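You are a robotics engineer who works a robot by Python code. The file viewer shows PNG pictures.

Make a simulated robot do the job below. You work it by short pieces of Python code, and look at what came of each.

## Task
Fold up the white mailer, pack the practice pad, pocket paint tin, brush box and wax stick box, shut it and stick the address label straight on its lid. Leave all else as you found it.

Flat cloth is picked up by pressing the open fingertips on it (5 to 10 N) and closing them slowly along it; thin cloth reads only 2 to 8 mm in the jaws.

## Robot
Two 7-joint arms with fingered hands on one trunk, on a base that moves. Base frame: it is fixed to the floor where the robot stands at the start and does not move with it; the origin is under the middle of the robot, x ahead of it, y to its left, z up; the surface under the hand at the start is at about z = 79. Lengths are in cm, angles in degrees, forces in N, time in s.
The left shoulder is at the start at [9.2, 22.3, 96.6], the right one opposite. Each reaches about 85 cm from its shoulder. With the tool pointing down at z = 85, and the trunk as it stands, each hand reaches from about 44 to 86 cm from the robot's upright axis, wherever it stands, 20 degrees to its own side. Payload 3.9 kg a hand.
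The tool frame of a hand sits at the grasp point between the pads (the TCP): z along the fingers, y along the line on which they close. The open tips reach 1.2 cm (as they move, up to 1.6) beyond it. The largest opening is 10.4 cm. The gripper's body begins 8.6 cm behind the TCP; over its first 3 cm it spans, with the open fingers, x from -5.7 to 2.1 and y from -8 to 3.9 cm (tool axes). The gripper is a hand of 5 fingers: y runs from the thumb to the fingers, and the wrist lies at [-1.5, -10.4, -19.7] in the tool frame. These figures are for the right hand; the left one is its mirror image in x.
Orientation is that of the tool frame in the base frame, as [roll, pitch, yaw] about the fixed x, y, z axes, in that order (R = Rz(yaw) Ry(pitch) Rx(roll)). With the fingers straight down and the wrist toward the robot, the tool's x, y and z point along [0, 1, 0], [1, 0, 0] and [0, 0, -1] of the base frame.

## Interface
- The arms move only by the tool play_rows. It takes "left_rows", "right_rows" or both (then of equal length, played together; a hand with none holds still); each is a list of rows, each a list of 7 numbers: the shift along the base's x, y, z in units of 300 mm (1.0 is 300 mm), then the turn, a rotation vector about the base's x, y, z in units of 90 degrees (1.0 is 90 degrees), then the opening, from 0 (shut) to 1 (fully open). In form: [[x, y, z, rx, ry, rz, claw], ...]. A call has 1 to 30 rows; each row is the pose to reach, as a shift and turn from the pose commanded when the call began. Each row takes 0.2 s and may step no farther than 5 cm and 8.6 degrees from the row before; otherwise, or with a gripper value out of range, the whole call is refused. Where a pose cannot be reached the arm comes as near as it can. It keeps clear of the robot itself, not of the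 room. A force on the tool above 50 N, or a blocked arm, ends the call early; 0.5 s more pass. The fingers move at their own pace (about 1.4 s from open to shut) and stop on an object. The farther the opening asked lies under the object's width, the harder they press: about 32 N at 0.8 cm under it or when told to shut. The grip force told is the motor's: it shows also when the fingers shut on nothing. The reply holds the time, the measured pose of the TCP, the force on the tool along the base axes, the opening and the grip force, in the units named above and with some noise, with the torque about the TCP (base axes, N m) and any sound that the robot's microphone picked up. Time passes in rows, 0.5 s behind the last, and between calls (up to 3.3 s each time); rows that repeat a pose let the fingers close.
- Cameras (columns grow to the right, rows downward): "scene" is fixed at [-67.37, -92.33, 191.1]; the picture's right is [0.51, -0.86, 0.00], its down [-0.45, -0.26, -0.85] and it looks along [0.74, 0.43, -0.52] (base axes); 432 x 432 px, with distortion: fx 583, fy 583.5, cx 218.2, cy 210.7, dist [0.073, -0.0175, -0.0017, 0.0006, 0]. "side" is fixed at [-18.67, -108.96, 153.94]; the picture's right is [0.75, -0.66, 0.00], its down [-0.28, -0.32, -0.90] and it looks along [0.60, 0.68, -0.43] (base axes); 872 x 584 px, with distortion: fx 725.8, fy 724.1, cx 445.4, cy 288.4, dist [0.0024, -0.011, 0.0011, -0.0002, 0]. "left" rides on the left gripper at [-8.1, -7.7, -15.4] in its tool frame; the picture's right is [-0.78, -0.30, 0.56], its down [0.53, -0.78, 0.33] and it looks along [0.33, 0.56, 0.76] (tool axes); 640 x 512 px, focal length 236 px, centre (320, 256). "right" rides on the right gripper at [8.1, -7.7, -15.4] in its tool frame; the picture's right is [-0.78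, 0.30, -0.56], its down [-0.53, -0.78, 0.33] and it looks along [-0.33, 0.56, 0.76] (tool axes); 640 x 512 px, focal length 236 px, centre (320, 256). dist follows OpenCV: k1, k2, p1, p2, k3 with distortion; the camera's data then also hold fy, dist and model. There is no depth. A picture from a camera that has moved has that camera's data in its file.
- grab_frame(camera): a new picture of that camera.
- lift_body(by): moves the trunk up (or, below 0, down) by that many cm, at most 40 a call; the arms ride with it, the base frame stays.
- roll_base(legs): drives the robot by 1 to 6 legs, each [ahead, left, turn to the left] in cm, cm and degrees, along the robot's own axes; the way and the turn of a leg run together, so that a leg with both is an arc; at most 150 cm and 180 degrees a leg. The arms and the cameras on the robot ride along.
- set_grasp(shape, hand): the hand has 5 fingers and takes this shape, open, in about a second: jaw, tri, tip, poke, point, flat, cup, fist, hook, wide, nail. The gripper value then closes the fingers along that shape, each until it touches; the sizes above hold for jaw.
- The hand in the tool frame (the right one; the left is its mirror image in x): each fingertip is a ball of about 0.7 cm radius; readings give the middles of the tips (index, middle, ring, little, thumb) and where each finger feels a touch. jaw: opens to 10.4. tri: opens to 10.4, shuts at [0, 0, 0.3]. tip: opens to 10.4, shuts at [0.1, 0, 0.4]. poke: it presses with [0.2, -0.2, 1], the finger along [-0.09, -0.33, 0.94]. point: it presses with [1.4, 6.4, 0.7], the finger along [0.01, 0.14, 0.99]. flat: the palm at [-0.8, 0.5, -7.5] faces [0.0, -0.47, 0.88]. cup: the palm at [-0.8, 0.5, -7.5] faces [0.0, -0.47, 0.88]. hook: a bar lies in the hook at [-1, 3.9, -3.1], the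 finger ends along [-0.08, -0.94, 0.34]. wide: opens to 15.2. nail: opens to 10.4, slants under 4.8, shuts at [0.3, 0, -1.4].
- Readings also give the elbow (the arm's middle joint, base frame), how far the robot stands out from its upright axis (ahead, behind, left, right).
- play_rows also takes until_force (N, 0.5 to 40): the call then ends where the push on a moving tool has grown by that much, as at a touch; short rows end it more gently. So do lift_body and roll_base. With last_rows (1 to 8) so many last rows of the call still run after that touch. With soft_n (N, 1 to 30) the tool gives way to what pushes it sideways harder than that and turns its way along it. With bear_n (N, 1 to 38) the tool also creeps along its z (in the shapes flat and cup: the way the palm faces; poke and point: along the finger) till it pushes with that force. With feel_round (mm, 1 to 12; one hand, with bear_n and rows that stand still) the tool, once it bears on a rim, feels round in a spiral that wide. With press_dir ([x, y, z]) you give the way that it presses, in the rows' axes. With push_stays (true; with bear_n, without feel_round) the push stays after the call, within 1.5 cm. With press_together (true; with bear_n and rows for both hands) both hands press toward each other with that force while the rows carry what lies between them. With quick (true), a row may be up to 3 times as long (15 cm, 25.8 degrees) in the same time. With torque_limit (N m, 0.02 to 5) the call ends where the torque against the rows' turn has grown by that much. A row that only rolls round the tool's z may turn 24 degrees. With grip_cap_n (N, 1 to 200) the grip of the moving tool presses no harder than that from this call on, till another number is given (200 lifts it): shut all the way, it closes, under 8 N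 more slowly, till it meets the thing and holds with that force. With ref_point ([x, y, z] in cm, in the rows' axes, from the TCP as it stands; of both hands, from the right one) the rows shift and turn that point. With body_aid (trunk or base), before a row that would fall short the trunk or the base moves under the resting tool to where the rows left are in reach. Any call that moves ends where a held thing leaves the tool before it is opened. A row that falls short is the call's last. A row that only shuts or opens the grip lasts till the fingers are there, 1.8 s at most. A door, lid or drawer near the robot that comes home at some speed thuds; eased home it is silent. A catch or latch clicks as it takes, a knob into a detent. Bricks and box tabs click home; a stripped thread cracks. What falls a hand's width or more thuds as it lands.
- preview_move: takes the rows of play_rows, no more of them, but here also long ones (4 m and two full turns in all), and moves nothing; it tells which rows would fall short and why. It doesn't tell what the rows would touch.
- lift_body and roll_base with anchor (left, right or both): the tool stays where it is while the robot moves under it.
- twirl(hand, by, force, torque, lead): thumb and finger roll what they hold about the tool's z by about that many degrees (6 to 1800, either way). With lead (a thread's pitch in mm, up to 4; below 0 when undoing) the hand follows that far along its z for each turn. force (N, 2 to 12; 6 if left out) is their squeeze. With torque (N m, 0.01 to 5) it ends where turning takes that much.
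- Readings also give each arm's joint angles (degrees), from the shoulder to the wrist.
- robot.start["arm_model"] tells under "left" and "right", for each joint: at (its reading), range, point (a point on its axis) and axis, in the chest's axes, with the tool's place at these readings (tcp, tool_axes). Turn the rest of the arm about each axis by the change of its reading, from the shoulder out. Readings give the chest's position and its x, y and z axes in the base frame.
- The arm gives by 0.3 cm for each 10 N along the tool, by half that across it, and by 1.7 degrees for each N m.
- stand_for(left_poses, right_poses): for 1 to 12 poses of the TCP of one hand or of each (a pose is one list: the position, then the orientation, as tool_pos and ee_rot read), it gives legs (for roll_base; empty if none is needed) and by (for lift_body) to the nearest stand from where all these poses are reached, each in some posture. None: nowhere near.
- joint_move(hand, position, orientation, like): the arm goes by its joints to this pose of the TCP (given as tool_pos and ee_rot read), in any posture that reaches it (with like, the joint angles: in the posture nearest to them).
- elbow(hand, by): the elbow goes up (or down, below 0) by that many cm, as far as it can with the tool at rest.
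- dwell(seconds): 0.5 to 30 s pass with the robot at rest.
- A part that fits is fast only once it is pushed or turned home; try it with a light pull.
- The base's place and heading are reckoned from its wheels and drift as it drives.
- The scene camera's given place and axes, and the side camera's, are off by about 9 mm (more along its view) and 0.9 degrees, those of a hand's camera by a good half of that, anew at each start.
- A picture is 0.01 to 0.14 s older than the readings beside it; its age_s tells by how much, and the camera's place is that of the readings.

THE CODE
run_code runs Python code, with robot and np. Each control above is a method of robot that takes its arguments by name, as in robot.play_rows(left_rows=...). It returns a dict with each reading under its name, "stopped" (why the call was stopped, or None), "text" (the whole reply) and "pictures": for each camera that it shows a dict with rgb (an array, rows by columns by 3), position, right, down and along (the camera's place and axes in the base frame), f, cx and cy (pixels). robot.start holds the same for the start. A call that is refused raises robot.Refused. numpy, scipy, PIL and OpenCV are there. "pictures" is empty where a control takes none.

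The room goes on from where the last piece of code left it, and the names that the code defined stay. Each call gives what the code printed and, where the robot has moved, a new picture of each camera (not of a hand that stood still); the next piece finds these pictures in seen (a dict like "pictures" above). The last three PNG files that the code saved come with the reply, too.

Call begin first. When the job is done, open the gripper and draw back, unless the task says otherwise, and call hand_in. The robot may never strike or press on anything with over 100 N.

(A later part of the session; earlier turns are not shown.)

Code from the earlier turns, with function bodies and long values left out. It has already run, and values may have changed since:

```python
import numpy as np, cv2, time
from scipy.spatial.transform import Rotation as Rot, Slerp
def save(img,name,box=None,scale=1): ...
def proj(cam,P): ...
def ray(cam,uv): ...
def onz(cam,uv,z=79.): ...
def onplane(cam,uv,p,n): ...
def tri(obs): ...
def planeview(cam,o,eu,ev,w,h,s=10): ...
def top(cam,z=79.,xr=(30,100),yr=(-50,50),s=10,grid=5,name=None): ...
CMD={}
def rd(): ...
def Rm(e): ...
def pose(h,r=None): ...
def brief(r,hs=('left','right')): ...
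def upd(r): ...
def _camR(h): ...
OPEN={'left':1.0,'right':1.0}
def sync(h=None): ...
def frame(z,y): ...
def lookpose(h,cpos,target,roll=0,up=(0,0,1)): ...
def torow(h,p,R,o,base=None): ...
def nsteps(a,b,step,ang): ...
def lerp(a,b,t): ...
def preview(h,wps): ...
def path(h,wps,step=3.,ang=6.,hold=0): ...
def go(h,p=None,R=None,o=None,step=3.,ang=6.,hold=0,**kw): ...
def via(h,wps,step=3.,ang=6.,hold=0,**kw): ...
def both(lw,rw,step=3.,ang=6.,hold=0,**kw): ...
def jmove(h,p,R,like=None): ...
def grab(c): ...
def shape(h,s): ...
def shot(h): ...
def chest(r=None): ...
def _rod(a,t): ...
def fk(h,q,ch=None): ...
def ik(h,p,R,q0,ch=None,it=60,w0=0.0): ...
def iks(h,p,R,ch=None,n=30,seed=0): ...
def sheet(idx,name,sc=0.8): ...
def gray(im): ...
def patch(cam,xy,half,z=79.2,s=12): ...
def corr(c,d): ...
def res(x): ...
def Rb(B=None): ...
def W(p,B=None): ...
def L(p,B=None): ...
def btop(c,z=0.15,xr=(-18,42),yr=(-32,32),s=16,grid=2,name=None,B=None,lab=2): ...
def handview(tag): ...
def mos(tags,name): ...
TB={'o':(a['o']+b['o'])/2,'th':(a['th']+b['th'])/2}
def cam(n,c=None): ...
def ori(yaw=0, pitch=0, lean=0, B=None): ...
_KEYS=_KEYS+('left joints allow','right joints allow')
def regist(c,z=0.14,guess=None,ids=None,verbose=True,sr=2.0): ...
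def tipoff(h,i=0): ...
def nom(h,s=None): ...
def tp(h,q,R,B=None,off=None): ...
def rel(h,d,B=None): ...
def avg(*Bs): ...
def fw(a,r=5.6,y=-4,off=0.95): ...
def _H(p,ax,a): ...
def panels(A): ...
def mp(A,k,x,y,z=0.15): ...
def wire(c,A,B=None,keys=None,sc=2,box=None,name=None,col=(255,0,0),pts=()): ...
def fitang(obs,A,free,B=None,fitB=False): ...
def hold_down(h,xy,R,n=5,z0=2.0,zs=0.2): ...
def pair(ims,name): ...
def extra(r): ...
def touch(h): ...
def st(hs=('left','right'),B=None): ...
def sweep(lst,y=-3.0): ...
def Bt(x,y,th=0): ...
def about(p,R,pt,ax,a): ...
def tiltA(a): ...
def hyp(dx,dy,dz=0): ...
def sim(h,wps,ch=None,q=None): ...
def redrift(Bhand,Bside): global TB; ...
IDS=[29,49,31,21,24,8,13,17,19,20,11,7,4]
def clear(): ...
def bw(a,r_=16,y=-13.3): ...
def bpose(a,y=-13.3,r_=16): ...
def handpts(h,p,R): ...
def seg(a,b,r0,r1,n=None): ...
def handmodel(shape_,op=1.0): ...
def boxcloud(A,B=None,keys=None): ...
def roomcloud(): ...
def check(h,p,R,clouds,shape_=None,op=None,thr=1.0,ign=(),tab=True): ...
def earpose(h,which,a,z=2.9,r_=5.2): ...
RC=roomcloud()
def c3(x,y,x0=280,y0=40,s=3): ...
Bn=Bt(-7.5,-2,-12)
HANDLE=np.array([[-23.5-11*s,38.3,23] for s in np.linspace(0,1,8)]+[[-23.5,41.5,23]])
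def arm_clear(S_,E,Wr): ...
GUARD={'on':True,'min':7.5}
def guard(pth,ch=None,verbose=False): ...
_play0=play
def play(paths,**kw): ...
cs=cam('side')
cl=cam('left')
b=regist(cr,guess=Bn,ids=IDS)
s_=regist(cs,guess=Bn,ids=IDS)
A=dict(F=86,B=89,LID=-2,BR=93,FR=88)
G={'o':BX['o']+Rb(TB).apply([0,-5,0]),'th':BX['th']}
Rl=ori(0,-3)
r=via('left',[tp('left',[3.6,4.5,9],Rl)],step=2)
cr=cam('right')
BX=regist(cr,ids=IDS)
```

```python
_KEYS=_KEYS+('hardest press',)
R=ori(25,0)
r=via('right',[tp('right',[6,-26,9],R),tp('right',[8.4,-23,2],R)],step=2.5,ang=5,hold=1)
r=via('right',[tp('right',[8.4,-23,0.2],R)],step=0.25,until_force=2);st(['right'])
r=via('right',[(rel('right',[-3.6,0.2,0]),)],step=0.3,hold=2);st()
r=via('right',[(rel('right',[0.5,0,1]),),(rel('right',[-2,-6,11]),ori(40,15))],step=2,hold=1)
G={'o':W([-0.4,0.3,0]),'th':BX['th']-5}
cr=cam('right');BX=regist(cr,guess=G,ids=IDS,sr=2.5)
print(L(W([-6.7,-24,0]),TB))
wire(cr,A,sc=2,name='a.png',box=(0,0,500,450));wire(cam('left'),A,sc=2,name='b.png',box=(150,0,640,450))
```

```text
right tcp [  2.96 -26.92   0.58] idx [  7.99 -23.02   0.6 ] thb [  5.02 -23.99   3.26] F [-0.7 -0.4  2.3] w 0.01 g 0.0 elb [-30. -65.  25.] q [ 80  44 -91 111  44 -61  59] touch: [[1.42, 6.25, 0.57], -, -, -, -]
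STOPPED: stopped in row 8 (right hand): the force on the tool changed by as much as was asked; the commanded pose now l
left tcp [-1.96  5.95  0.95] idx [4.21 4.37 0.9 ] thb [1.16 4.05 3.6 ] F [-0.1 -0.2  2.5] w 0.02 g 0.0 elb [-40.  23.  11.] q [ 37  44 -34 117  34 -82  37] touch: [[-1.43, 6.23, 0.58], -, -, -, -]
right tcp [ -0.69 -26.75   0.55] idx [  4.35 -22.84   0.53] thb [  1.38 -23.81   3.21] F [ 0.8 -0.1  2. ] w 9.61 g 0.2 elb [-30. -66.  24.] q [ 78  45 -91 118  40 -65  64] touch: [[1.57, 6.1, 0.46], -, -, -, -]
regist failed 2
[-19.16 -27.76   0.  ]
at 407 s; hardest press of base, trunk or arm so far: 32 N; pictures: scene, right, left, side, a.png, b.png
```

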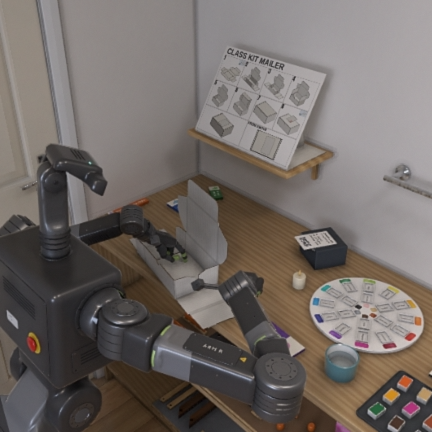

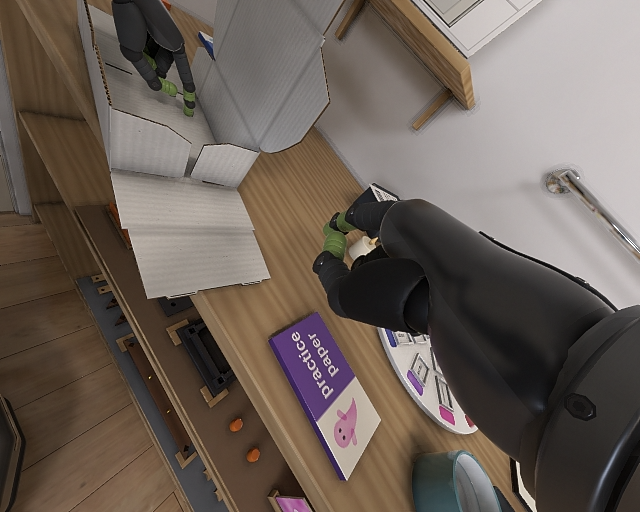

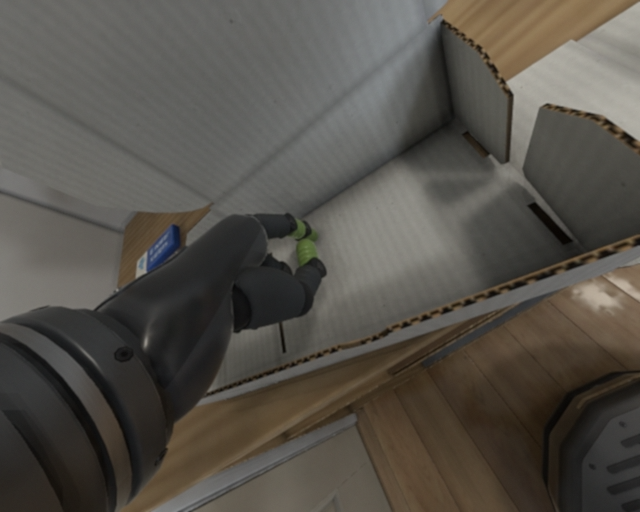

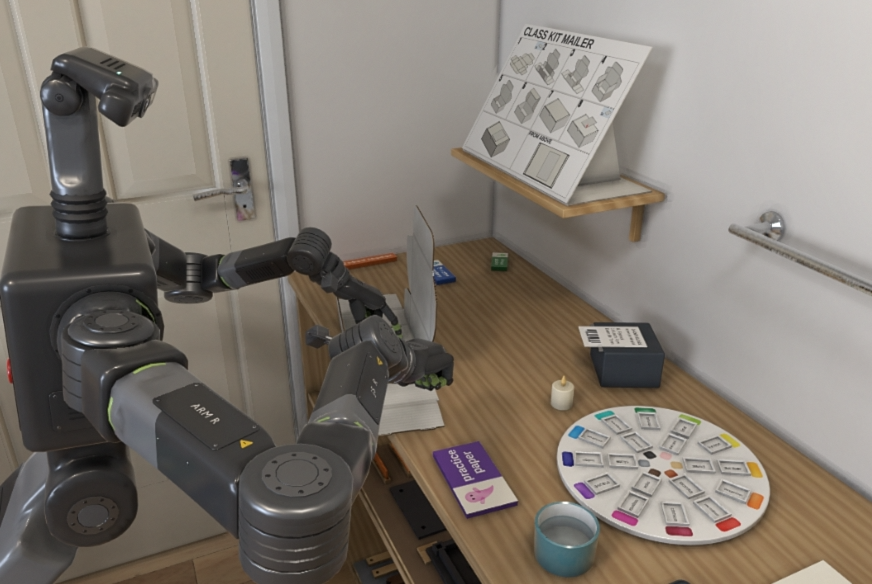

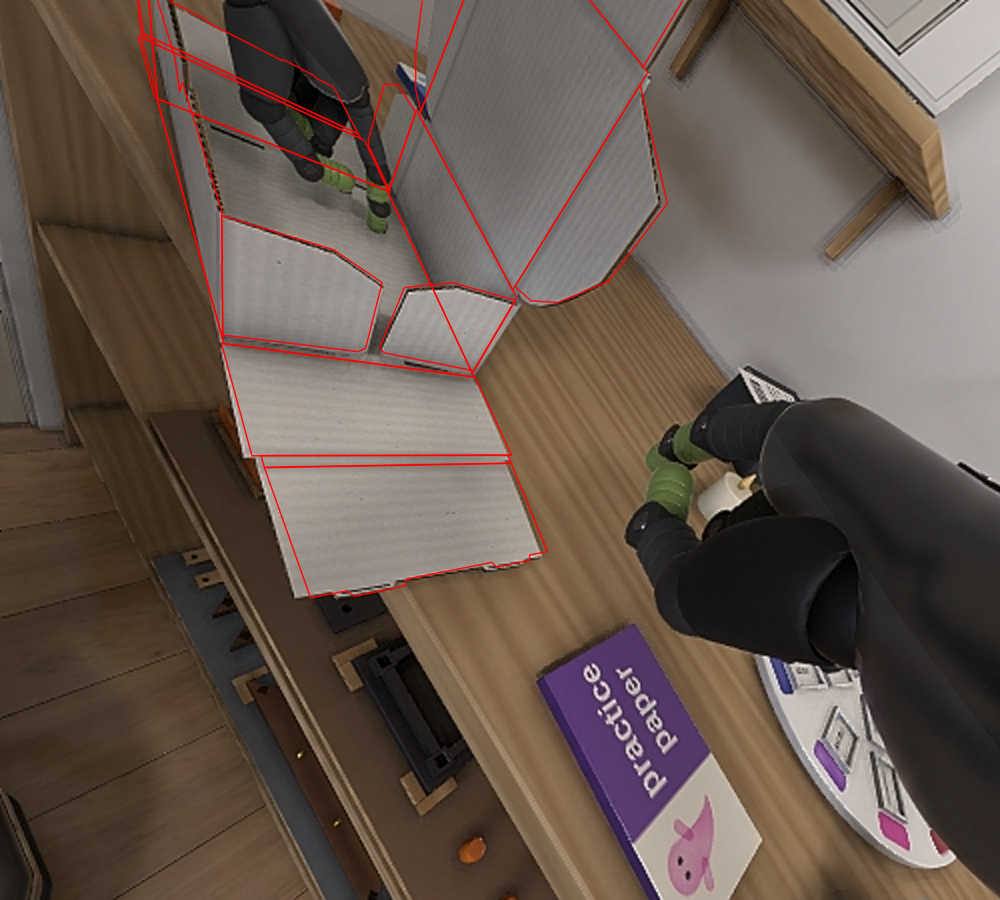

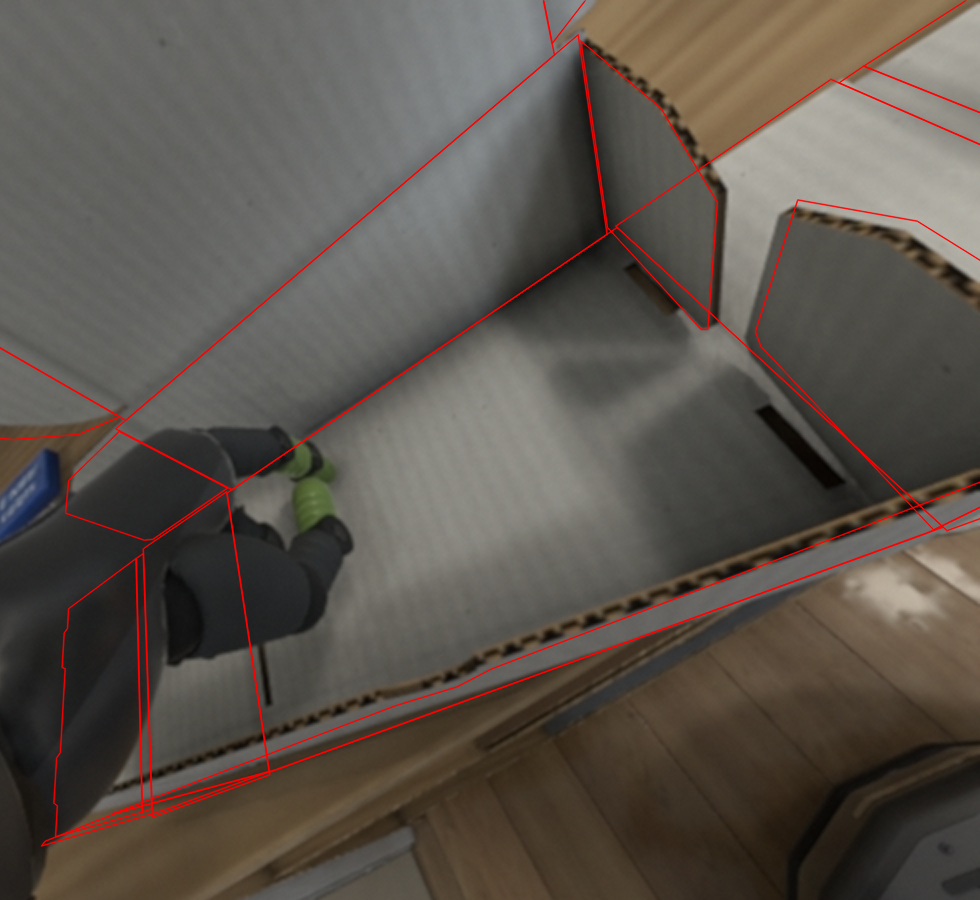

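```python
def px(x,y,x0=0,y0=0,s=2): return (x0+(x+.5)/s-.5,y0+(y+.5)/s-.5)
cl=cam('left')
A=dict(F=89,B=89,LID=-2,BR=92,FR=88)
_,BX=fitang([(cl,'base',5.15,-10.25,*px(631,268,150)),(cl,'base',2.2,-10.25,*px(672,310,150)),(cl,'base',-2.4,-10.25,*px(763,409,150)),(cl,'base',-5.35,-10.25,*px(835,485,150)),(cl,'base',-5.35,10.25,*px(269,704,150)),(cr,'IR',-6.65,-26,*px(295,597)),(cr,'IR',6.5,-26,*px(541,555))],A,[],fitB=True)
def press(h,n):
    p,R=CMD[h][0].copy(),CMD[h][1]
    for k in range(5):
        f=rd().get(h+'_mean force',rd()[h+'_force'])[2]
        if k and abs(f-n)<1.2:break
        p=p-[0,0,np.clip((n-f)*0.05,-0.4,0.5)]
        play({h:[(p,R,OPEN[h])]*4})
    st([h])
sync('left');press('left',11)
def spose(h,a,r_=12.8,x=-4.6,off=1.0,yaw=None,pit=45):
    s=-1 if h=='right' else 1;t=np.radians(a)
    q=[x,s*(10.9+r_*np.cos(t)+off*np.sin(t)),0.15+r_*np.sin(t)-off*np.cos(t)]
    return tp(h,q,ori(-s*(yaw if yaw is not None else np.interp(a,[0,40,90],[25,35,45])),pit),off=tipoff(h))
for a in (-10,0,20,45,70,90):
    p,R=spose('right',a,x=-4.8);print(a,check('right',p,R,{**boxcloud({**A,'SR':max(a,0)}),**RC},thr=.7))
wp=[tp('right',[-12,-26,8],ori(25,35)),tp('right',[-11,-24,-2.5],ori(25,45)),spose('right',-10,x=-5.2)]+[spose('right',a) for a in (20,45,70,90)]
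sim('right',wp);preview('right',wp)
print(L(W([-5.2,-23.3,0]),TB))
```

```text
{} res [2.1 1.4 1.5 0.7 1.8 1.8 0.7] (array([-7.85, -5.35]), np.float64(-12.4))
left tcp [-2.55  5.21  0.79] idx [3.83 4.47 0.85] thb [0.72 3.7  3.51] F [-2.   1.4  9.8] w 9.6 g 0.0 elb [-41.  22.  11.] q [ 36  44 -34 117  34 -81  37] touch: [[-1.55, 6.69, 0.48], -, -, -, -]
-10 ['idx-IR 0.4']
0 ['itip-IR -0.6', 'idx-IR -0.6']
20 ['itip-IR -0.5', 'idx-IR -0.6']
45 ['itip-IR 0.1', 'idx-IR 0.0']
70 ['itip-IR 0.3']
90 ['itip-IR 0.3']
  right [  29.   42. -101.  144.  -62.  -93.   81.] err 3.25 elb [-44. -65.   8.] wr [-50. -35.  10.]
  right [  28.   41. -103.  123.  -69.  -84.  100.] err 0.0 elb [-45. -64.   7.] wr [-48. -35.  -1.]
  right [  34.   42. -100.  120.  -62.  -78.  103.] err 0.01 elb [-42. -64.   9.] wr [-42. -36.  -1.]
  right [ 41.  49. -98. 132. -55. -73.  97.] err 0.02 elb [-41. -67.  12.] wr [-41. -38.   6.]
  right [ 48.  50. -96. 138. -46. -68.  91.] err 0.02 elb [-39. -68.  14.] wr [-39. -38.  11.]
  right [ 54.  45. -93. 139. -35. -67.  85.] err 0.01 elb [-36. -65.  15.] wr [-37. -35.  14.]
  right [ 58.  38. -92. 135. -28. -65.  83.] err 0.0 elb [-33. -63.  15.] wr [-35. -32.  15.]
right hand would fall short: row 1, 2, 3 (row 1: joint 4 at its end (1 is at the shoulder); short by 14.7 cm and 22.0 degrees; another posture of the arm reaches the last pose; with body_aid the robot looks for a place from which the rows are in reach)
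right fingertips at the last pose, as now bent (base frame): [[45.3, -16.4, 91.9], [37.3, -21.2, 91.0], [37.1, -22.8, 91.2], [37.1, -24.0, 91.5], [41.2, -17.2, 91.6]]
[-17.94 -26.99   0.  ]
at 409 s; hardest press of base, trunk or arm so far: 32 N; pictures: scene, left, side
```

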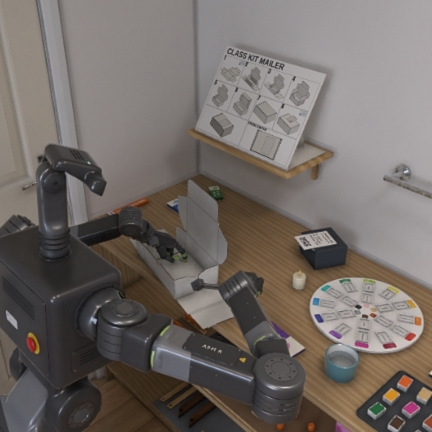

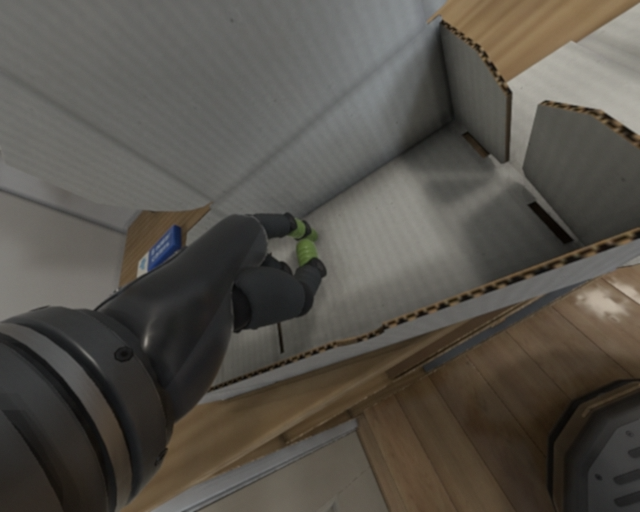

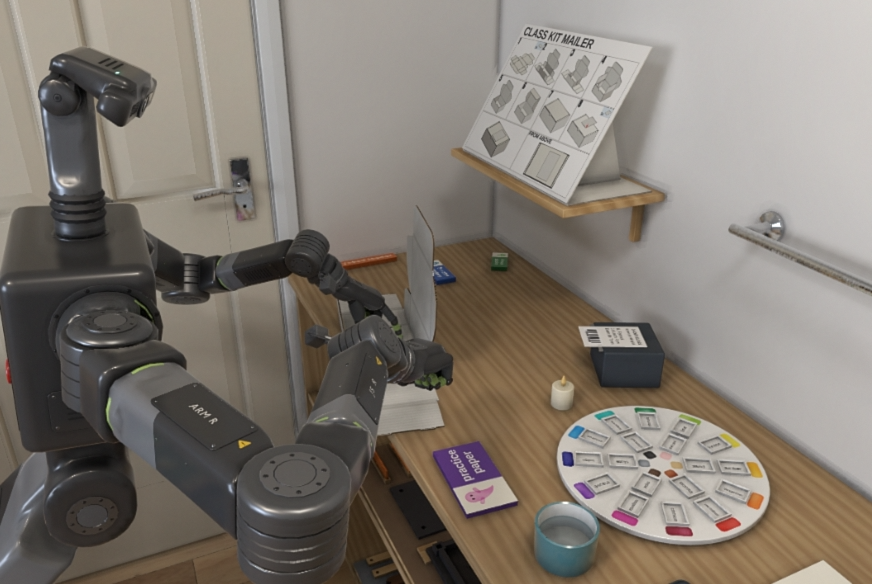

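```python
def spose(h,a,r_=12.8,x=-4.6,off=1.0,yaw=None,pit=45):
    s=-1 if h=='right' else 1;t=np.radians(a)
    q=[x,s*(10.9+r_*np.cos(t)+off*np.sin(t)),0.15+r_*np.sin(t)-off*np.cos(t)]
    return tp(h,q,ori(-s*(yaw if yaw is not None else np.interp(a,[0,40,90],[50,60,70])),pit),off=tipoff(h))
wp=[tp('right',[-5,-29.5,9],ori(50,30)),tp('right',[-6.8,-29,3],ori(50,42)),tp('right',[-6.8,-28.5,-2.3],ori(50,45)),spose('right',-11,x=-4.9)]
cl_={**boxcloud(A),**RC}
for p,R,o in path('right',wp,1.5,5): 
    c=check('right',p,R,cl_,thr=.8)
    if c:print(L(p),c)
wp2=[spose('right',a) for a in (20,45,70,90)]
sim('right',wp+wp2);preview('right',wp+wp2)
```

```text
[ -7.11 -28.89  -7.5 ] ['idx-IR 0.7']
[ -6.6  -27.58  -7.67] ['idx-IR -0.0']
  right [ 55.  82. -87. 144. -17. -28.  82.] err 0.13 elb [-49. -76.  27.] wr [-37. -50.  17.]
  right [ 33.  73. -86. 131. -74. -35. 121.] err 0.03 elb [-49. -75.  21.] wr [-39. -50.   6.]
  right [ 29.  66. -87. 119. -89. -40. 132.] err 0.0 elb [-48. -73.  17.] wr [-39. -50.  -0.]
  right [ 31.  56. -85. 116. -79. -37. 122.] err 0.01 elb [-46. -70.  13.] wr [-36. -45.  -1.]
  right [ 38.  64. -83. 125. -70. -29. 118.] err 0.01 elb [-45. -72.  17.] wr [-34. -47.   6.]
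  right [ 48.  64. -83. 129. -55. -21. 109.] err 0.01 elb [-43. -72.  19.] wr [-32. -46.  11.]
  right [ 61.  58. -89. 129. -37. -20.  98.] err 0.01 elb [-39. -71.  20.] wr [-29. -43.  14.]
  right [ 69.  51. -93. 125. -30. -20.  95.] err 0.0 elb [-34. -68.  21.] wr [-26. -39.  15.]
right hand would fall short: row 1 (row 1: joint 4 at its end (1 is at the shoulder); short by 2.0 cm and 3.0 degrees; another posture of the arm reaches the last pose; with body_aid the robot looks for a place from which the rows are in reach)
right fingertips at the last pose, as now bent (base frame): [[45.3, -16.4, 91.9], [40.0, -24.1, 91.0], [40.5, -25.6, 91.2], [41.1, -26.7, 91.5], [41.9, -18.8, 91.6]]
at 409 s; hardest press of base, trunk or arm so far: 32 N; pictures: scene, side
```

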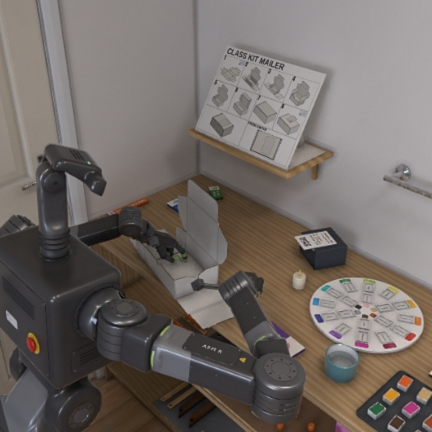

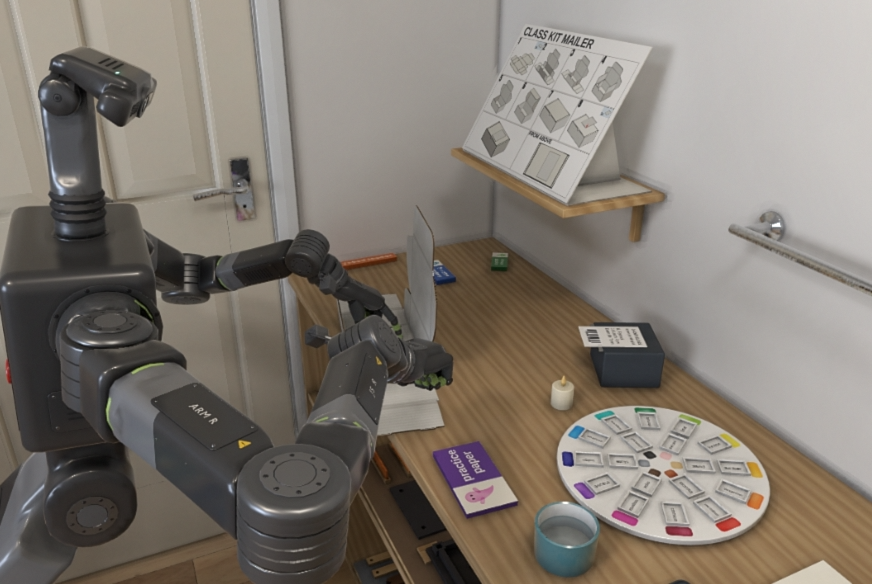

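```python
wp[0]=tp('right',[-2.5,-29.5,7],ori(55,28))
wp[3]=spose('right',-13,x=-4.9)
print([check('right',p,R,cl_,thr=.8) for p,R,o in path('right',wp,1.5,5) if check('right',p,R,cl_,thr=.8)])
r=via('right',wp[:3],step=1.5,ang=4,hold=1);st(['right'])
r=via('right',wp[3:],step=1,hold=1);st(['right'])
r=via('right',[spose('right',a,x=-4.9) for a in range(-10,61,4)],step=0.9,hold=3);st()
cr=cam('right');cl=cam('left')
wire(cr,{**A,'SR':60},sc=2,name='a.png',box=(50,0,550,450));wire(cl,{**A,'SR':60},sc=2,name='b.png',box=(300,0,640,350))
```

```text
[['idx-IR 0.4']]
right tcp [ -8.7  -32.98  -7.09] idx [ -7.02 -28.66  -2.71] thb [ -9.9  -31.6   -3.01] F [-0.7 -0.4 -0.4] w 0.0 g 0.0 elb [-51. -72.  16.] q [ 16  65 -72 119 -93 -34 133] 
right tcp [ -6.55 -27.54  -8.15] idx [ -4.87 -23.21  -3.77] thb [ -7.74 -26.14  -4.07] F [-0.1  0.  -0.6] w 0.0 g 0.1 elb [-48. -70.  12.] q [ 20  55 -72 115 -83 -30 121] 
left tcp [-2.5   5.16  0.84] idx [3.7  4.36 0.82] thb [0.77 3.65 3.56] F [-1.1  0.9  9.3] w 0.01 g 0.1 elb [-41.  23.  11.] q [ 36  44 -34 117  34 -81  37] touch: [[-1.53, 6.63, 0.53], -, -, -, -]
right tcp [ -5.65 -23.08   6.06] idx [ -4.88 -18.49  10.58] thb [ -7.13 -22.01  10.14] F [ 0.5 -0.8 -0.3] w 0.0 g 0.0 elb [-42. -72.  19.] q [ 47  62 -78 131 -38 -19  93] touch: [[1.88, 6.92, 0.5], -, -, -, -]
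at 419 s; hardest press of base, trunk or arm so far: 32 N; pictures: scene, right, left, side, a.png, b.png
```

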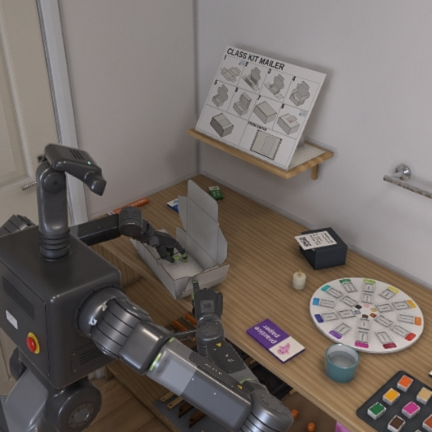

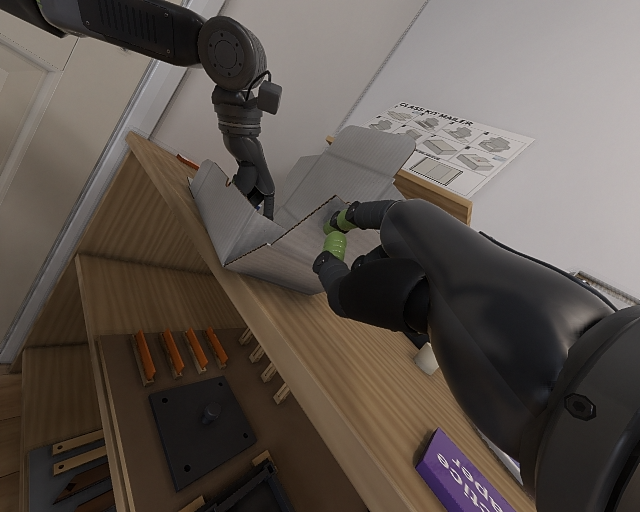

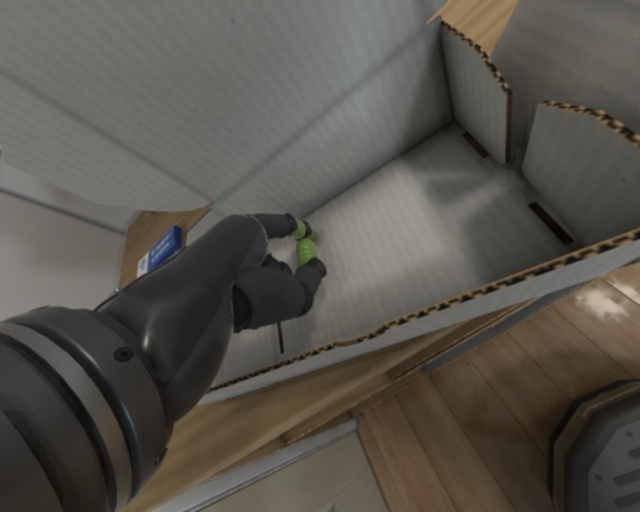

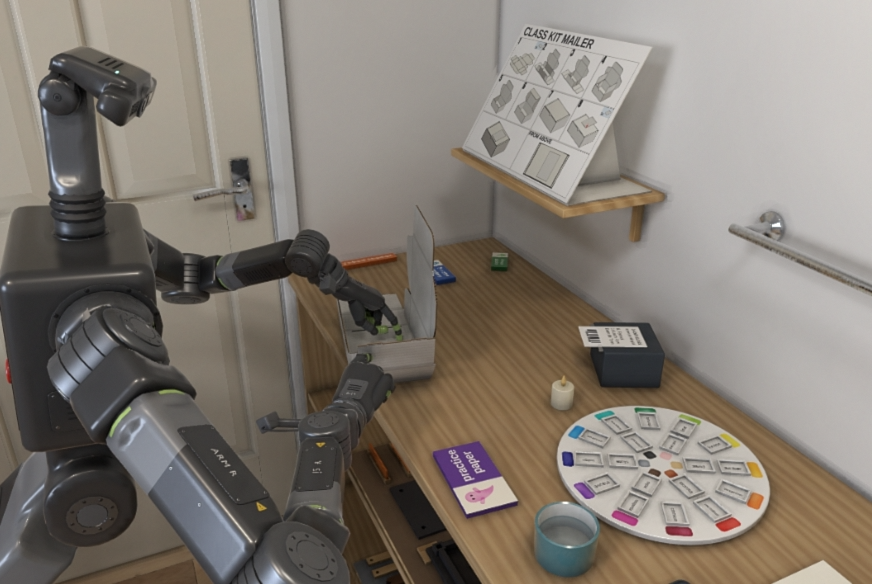

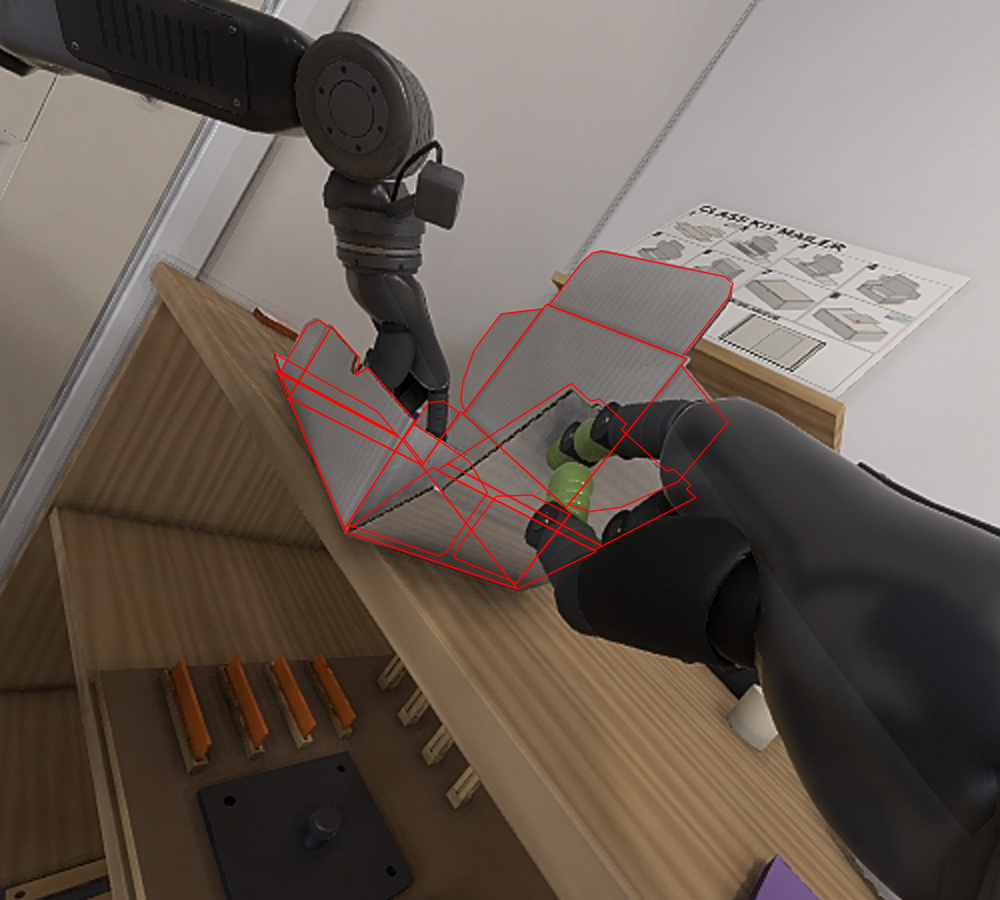

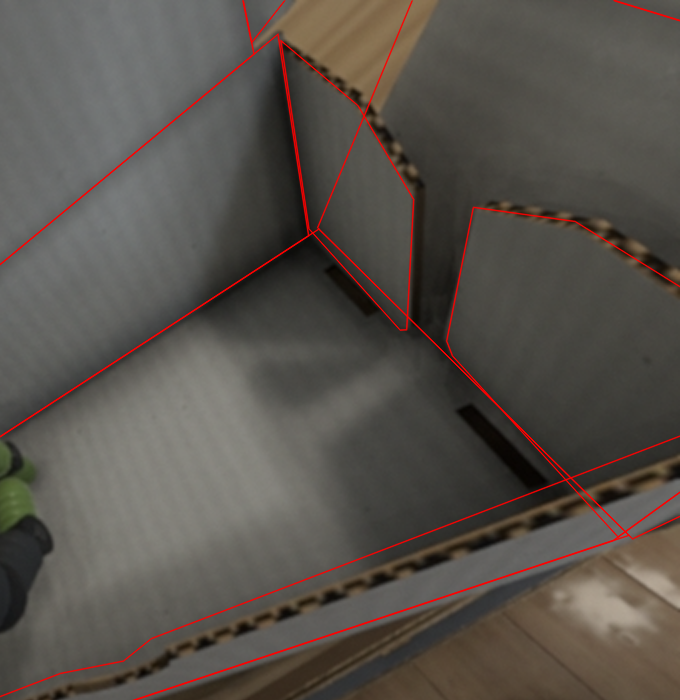

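```python
r=via('right',[spose('right',a,x=np.interp(a,[60,75],[-4.9,-3.8])) for a in range(62,79,4)],step=0.9,hold=3);st(['right'])
if np.linalg.norm(r['right_mean force'])<3:
    r=via('right',[spose('right',a,x=-3.8) for a in range(81,97,3)],step=0.8,hold=3);st()
cr=cam('right');cl=cam('left');cs=cam('side')
A2={**A,'SR':90,'TR':8}
wire(cr,A2,sc=2,name='a.png',box=(50,0,550,450));wire(cs,A2,sc=5,name='b.png',box=(300,240,480,420))
```

```text
right tcp [ -4.21 -19.22   7.77] idx [ -3.73 -14.44  12.23] thb [ -5.75 -18.26  11.86] F [ 0.1 -0.7 -0.2] w 0.0 g 0.1 elb [-37. -70.  19.] q [ 59  55 -85 127 -29 -18  90] touch: [[1.8, 6.98, 0.48], -, -, -, -]
left tcp [-2.5   5.18  0.82] idx [3.93 4.44 0.85] thb [0.77 3.67 3.55] F [-1.5  0.5  9.8] w 9.6 g 0.1 elb [-41.  23.  11.] q [ 36  44 -34 117  34 -81  37] touch: [[-1.49, 6.7, 0.54], -, -, -, -]
right tcp [ -4.06 -15.35   8.49] idx [ -3.82 -10.74  13.09] thb [ -5.68 -14.45  12.56] F [ 0.  -0.6  0.2] w 9.58 g 0.2 elb [-34. -67.  20.] q [ 65  48 -88 124 -24 -19  87] touch: [[1.96, 6.95, 0.37], -, -, -, -]
at 425 s; hardest press of base, trunk or arm so far: 32 N; pictures: scene, right, left, side, a.png, b.png
```

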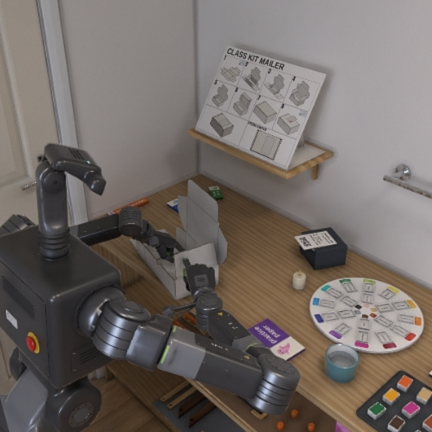

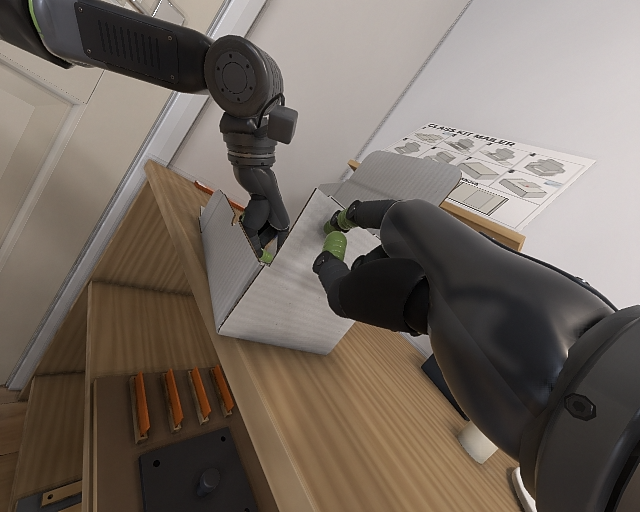

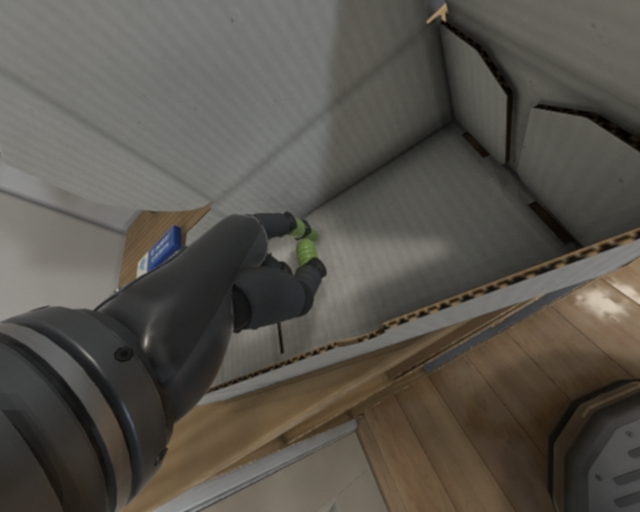

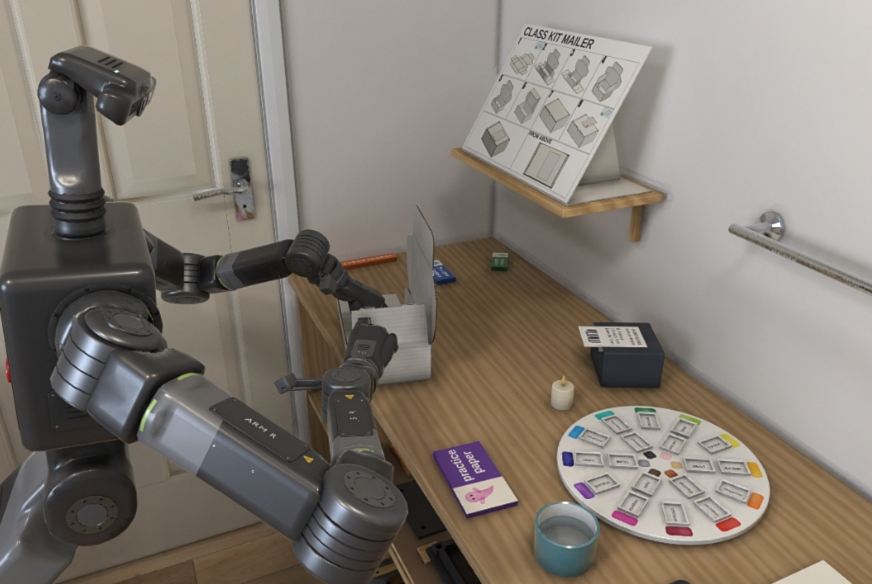

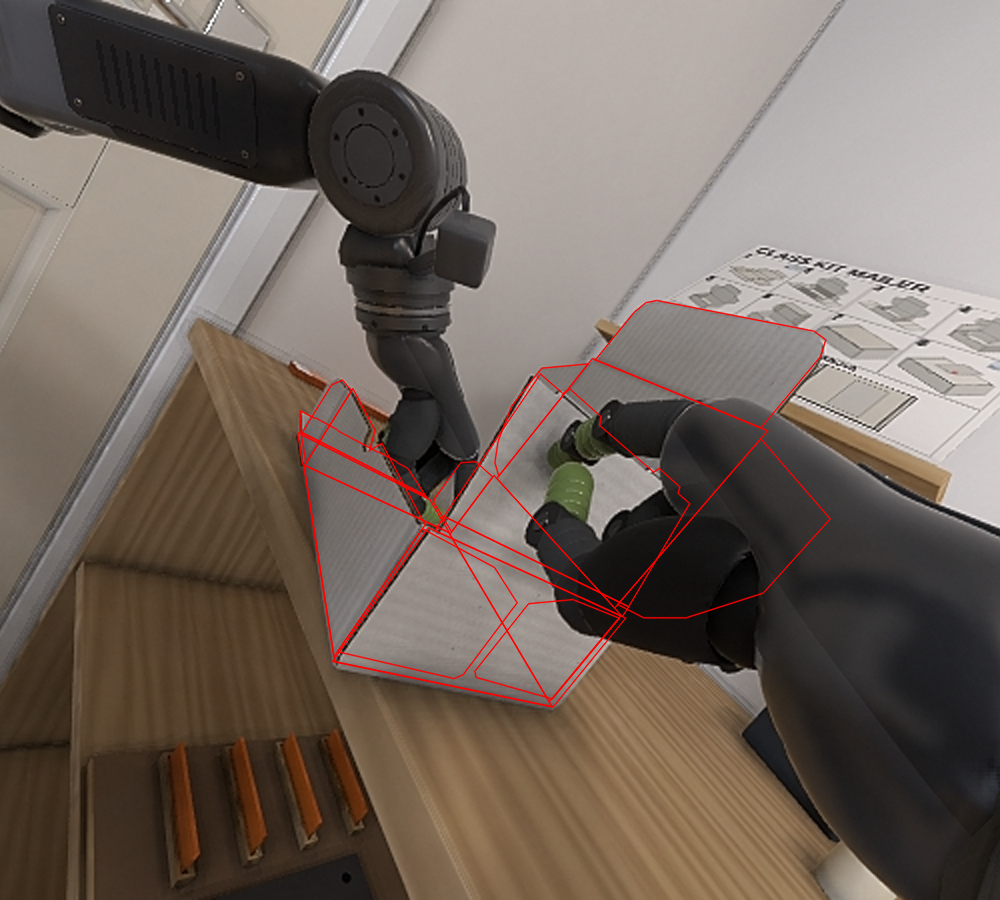

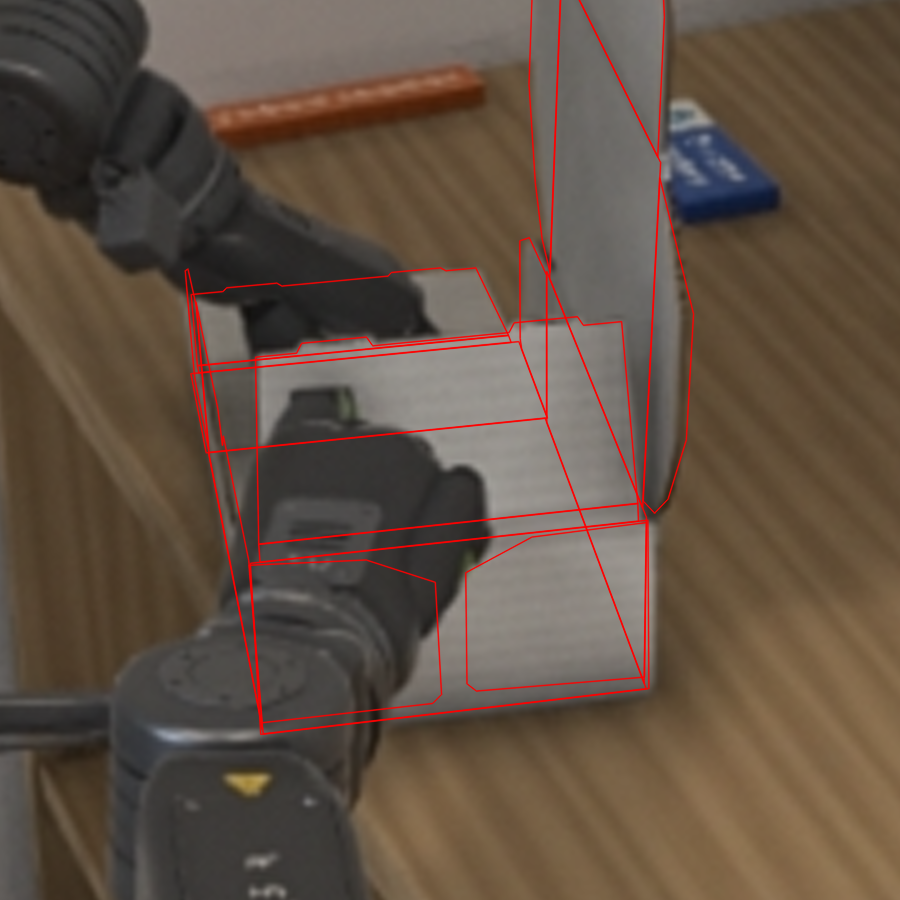

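```python
def rpose(h,f,r_=5.3,x=-2.5,off=1.0,yaw=None,pit=None):
    s=-1 if h=='right' else 1;t=np.radians(f)
    py=np.interp(f,[0,90,180],[10.9,10.7,10.25]);pz=np.interp(f,[0,90,180],[7.7,7.5,7.45])
    q=[x,s*(py-r_*np.sin(t)+off*np.cos(t)),pz+r_*np.cos(t)+off*np.sin(t)]
    yaw=np.interp(f,[10,70],[70,85]) if yaw is None else yaw
    pit=np.interp(f,[10,50,90,130,160],[45,30,8,-18,-32]) if pit is None else pit
    return tp(h,q,ori(-s*yaw,pit),off=tipoff(h))
def Aroll(n,f,S_=90): return {'S'+n:S_,'T'+n:min(f,90)*0.5+max(0,f-90)*.5,'I'+n:f*0.5}
for f in (15,45,90,110,130,150):
    p,R=rpose('right',f);print(f,check('right',p,R,{**boxcloud({**A,**Aroll('R',f)}),**RC},thr=.7))
sim('right',[rpose('right',f) for f in (15,45,90,110,130,150)])
r=via('right',[rpose('right',f,x=np.interp(f,[15,40],[-3.8,-2.5])) for f in range(15,51,5)],step=0.7,ang=4,hold=3);st(['right'])
c1=cam('left')
r=via('right',[rpose('right',f) for f in range(55,91,5)],step=0.7,ang=4,hold=3);st()
cr=cam('right');cl=cam('left');cs=cam('side')
A2={**A,'SR':90,'TR':60,'IR':30}
wire(cr,A2,sc=3,name='a.png',box=(120,60,450,400));save(cl,'b.png',(320,0,640,320),3)
```

```text
15 ['itip-IR 0.2']
45 ['itip-IR -0.0']
90 ['itip-IR -0.3']
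110 ['itip-IR -0.3']
130 ['itip-IR -0.2', 'oth-TR 0.5', 'oth-IR 0.5']
150 ['itip-IR -0.1', 'oth-SR 0.1', 'oth-TR -0.4', 'oth-IR -0.4', 'thb-SR 0.7', 'thb-TR -0.0', 'thb-IR -0.0']
  right [ 70.  48. -91. 120. -19. -16.  87.] err 0.01 elb [-33. -67.  21.] wr [-23. -38.  16.]
  right [  95.   39. -112.  114.   -1.  -10.   85.] err 0.01 elb [-28. -63.  30.] wr [-19. -36.  20.]
  right [ 125.   11. -141.  102.   21.    5.   92.] err 0.01 elb [-25. -49.  46.] wr [-15. -29.  26.]
  right [ 131.   -2. -147.   96.    2.   15.  123.] err 0.02 elb [-27. -42.  49.] wr [-13. -25.  28.]
  right [ 131.   -9. -147.   87.  -17.   29.  146.] err 0.01 elb [-27. -38.  49.] wr [-12. -21.  29.]
  right [ 129.  -13. -147.   81.  -22.   39.  152.] err 0.0 elb [-27. -35.  48.] wr [-11. -18.  29.]
right tcp [ -2.12 -13.06   8.42] idx [-2.56 -7.52 11.58] thb [ -3.66 -11.44  12.29] F [-0.8 -1.6  1.2] w 0.01 g 0.1 elb [-27. -63.  32.] q [  98   38 -114  114    2   -9   84] touch: [[1.67, 6.82, 0.52], -, -, -, -]
left tcp [-2.49  5.19  0.83] idx [3.94 4.43 0.88] thb [0.76 3.68 3.57] F [-1.8 -0.5 10.3] w 0.0 g 0.1 elb [-41.  23.  11.] q [ 36  44 -34 117  34 -80  37] touch: [[-1.39, 6.66, 0.45], -, -, -, -]
right tcp [ -1.67 -11.64   7.48] idx [-2.53 -5.37  8.38] thb [-3.23 -8.8  10.57] F [-0.1 -1.2  1.4] w 0.01 g 0.1 elb [-25. -49.  46.] q [ 126   12 -140  103   18    5   95] touch: [[1.4, 6.29, 0.56], -, -, -, -]
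at 430 s; hardest press of base, trunk or arm so far: 32 N; pictures: scene, right, left, side, a.png, b.png
```

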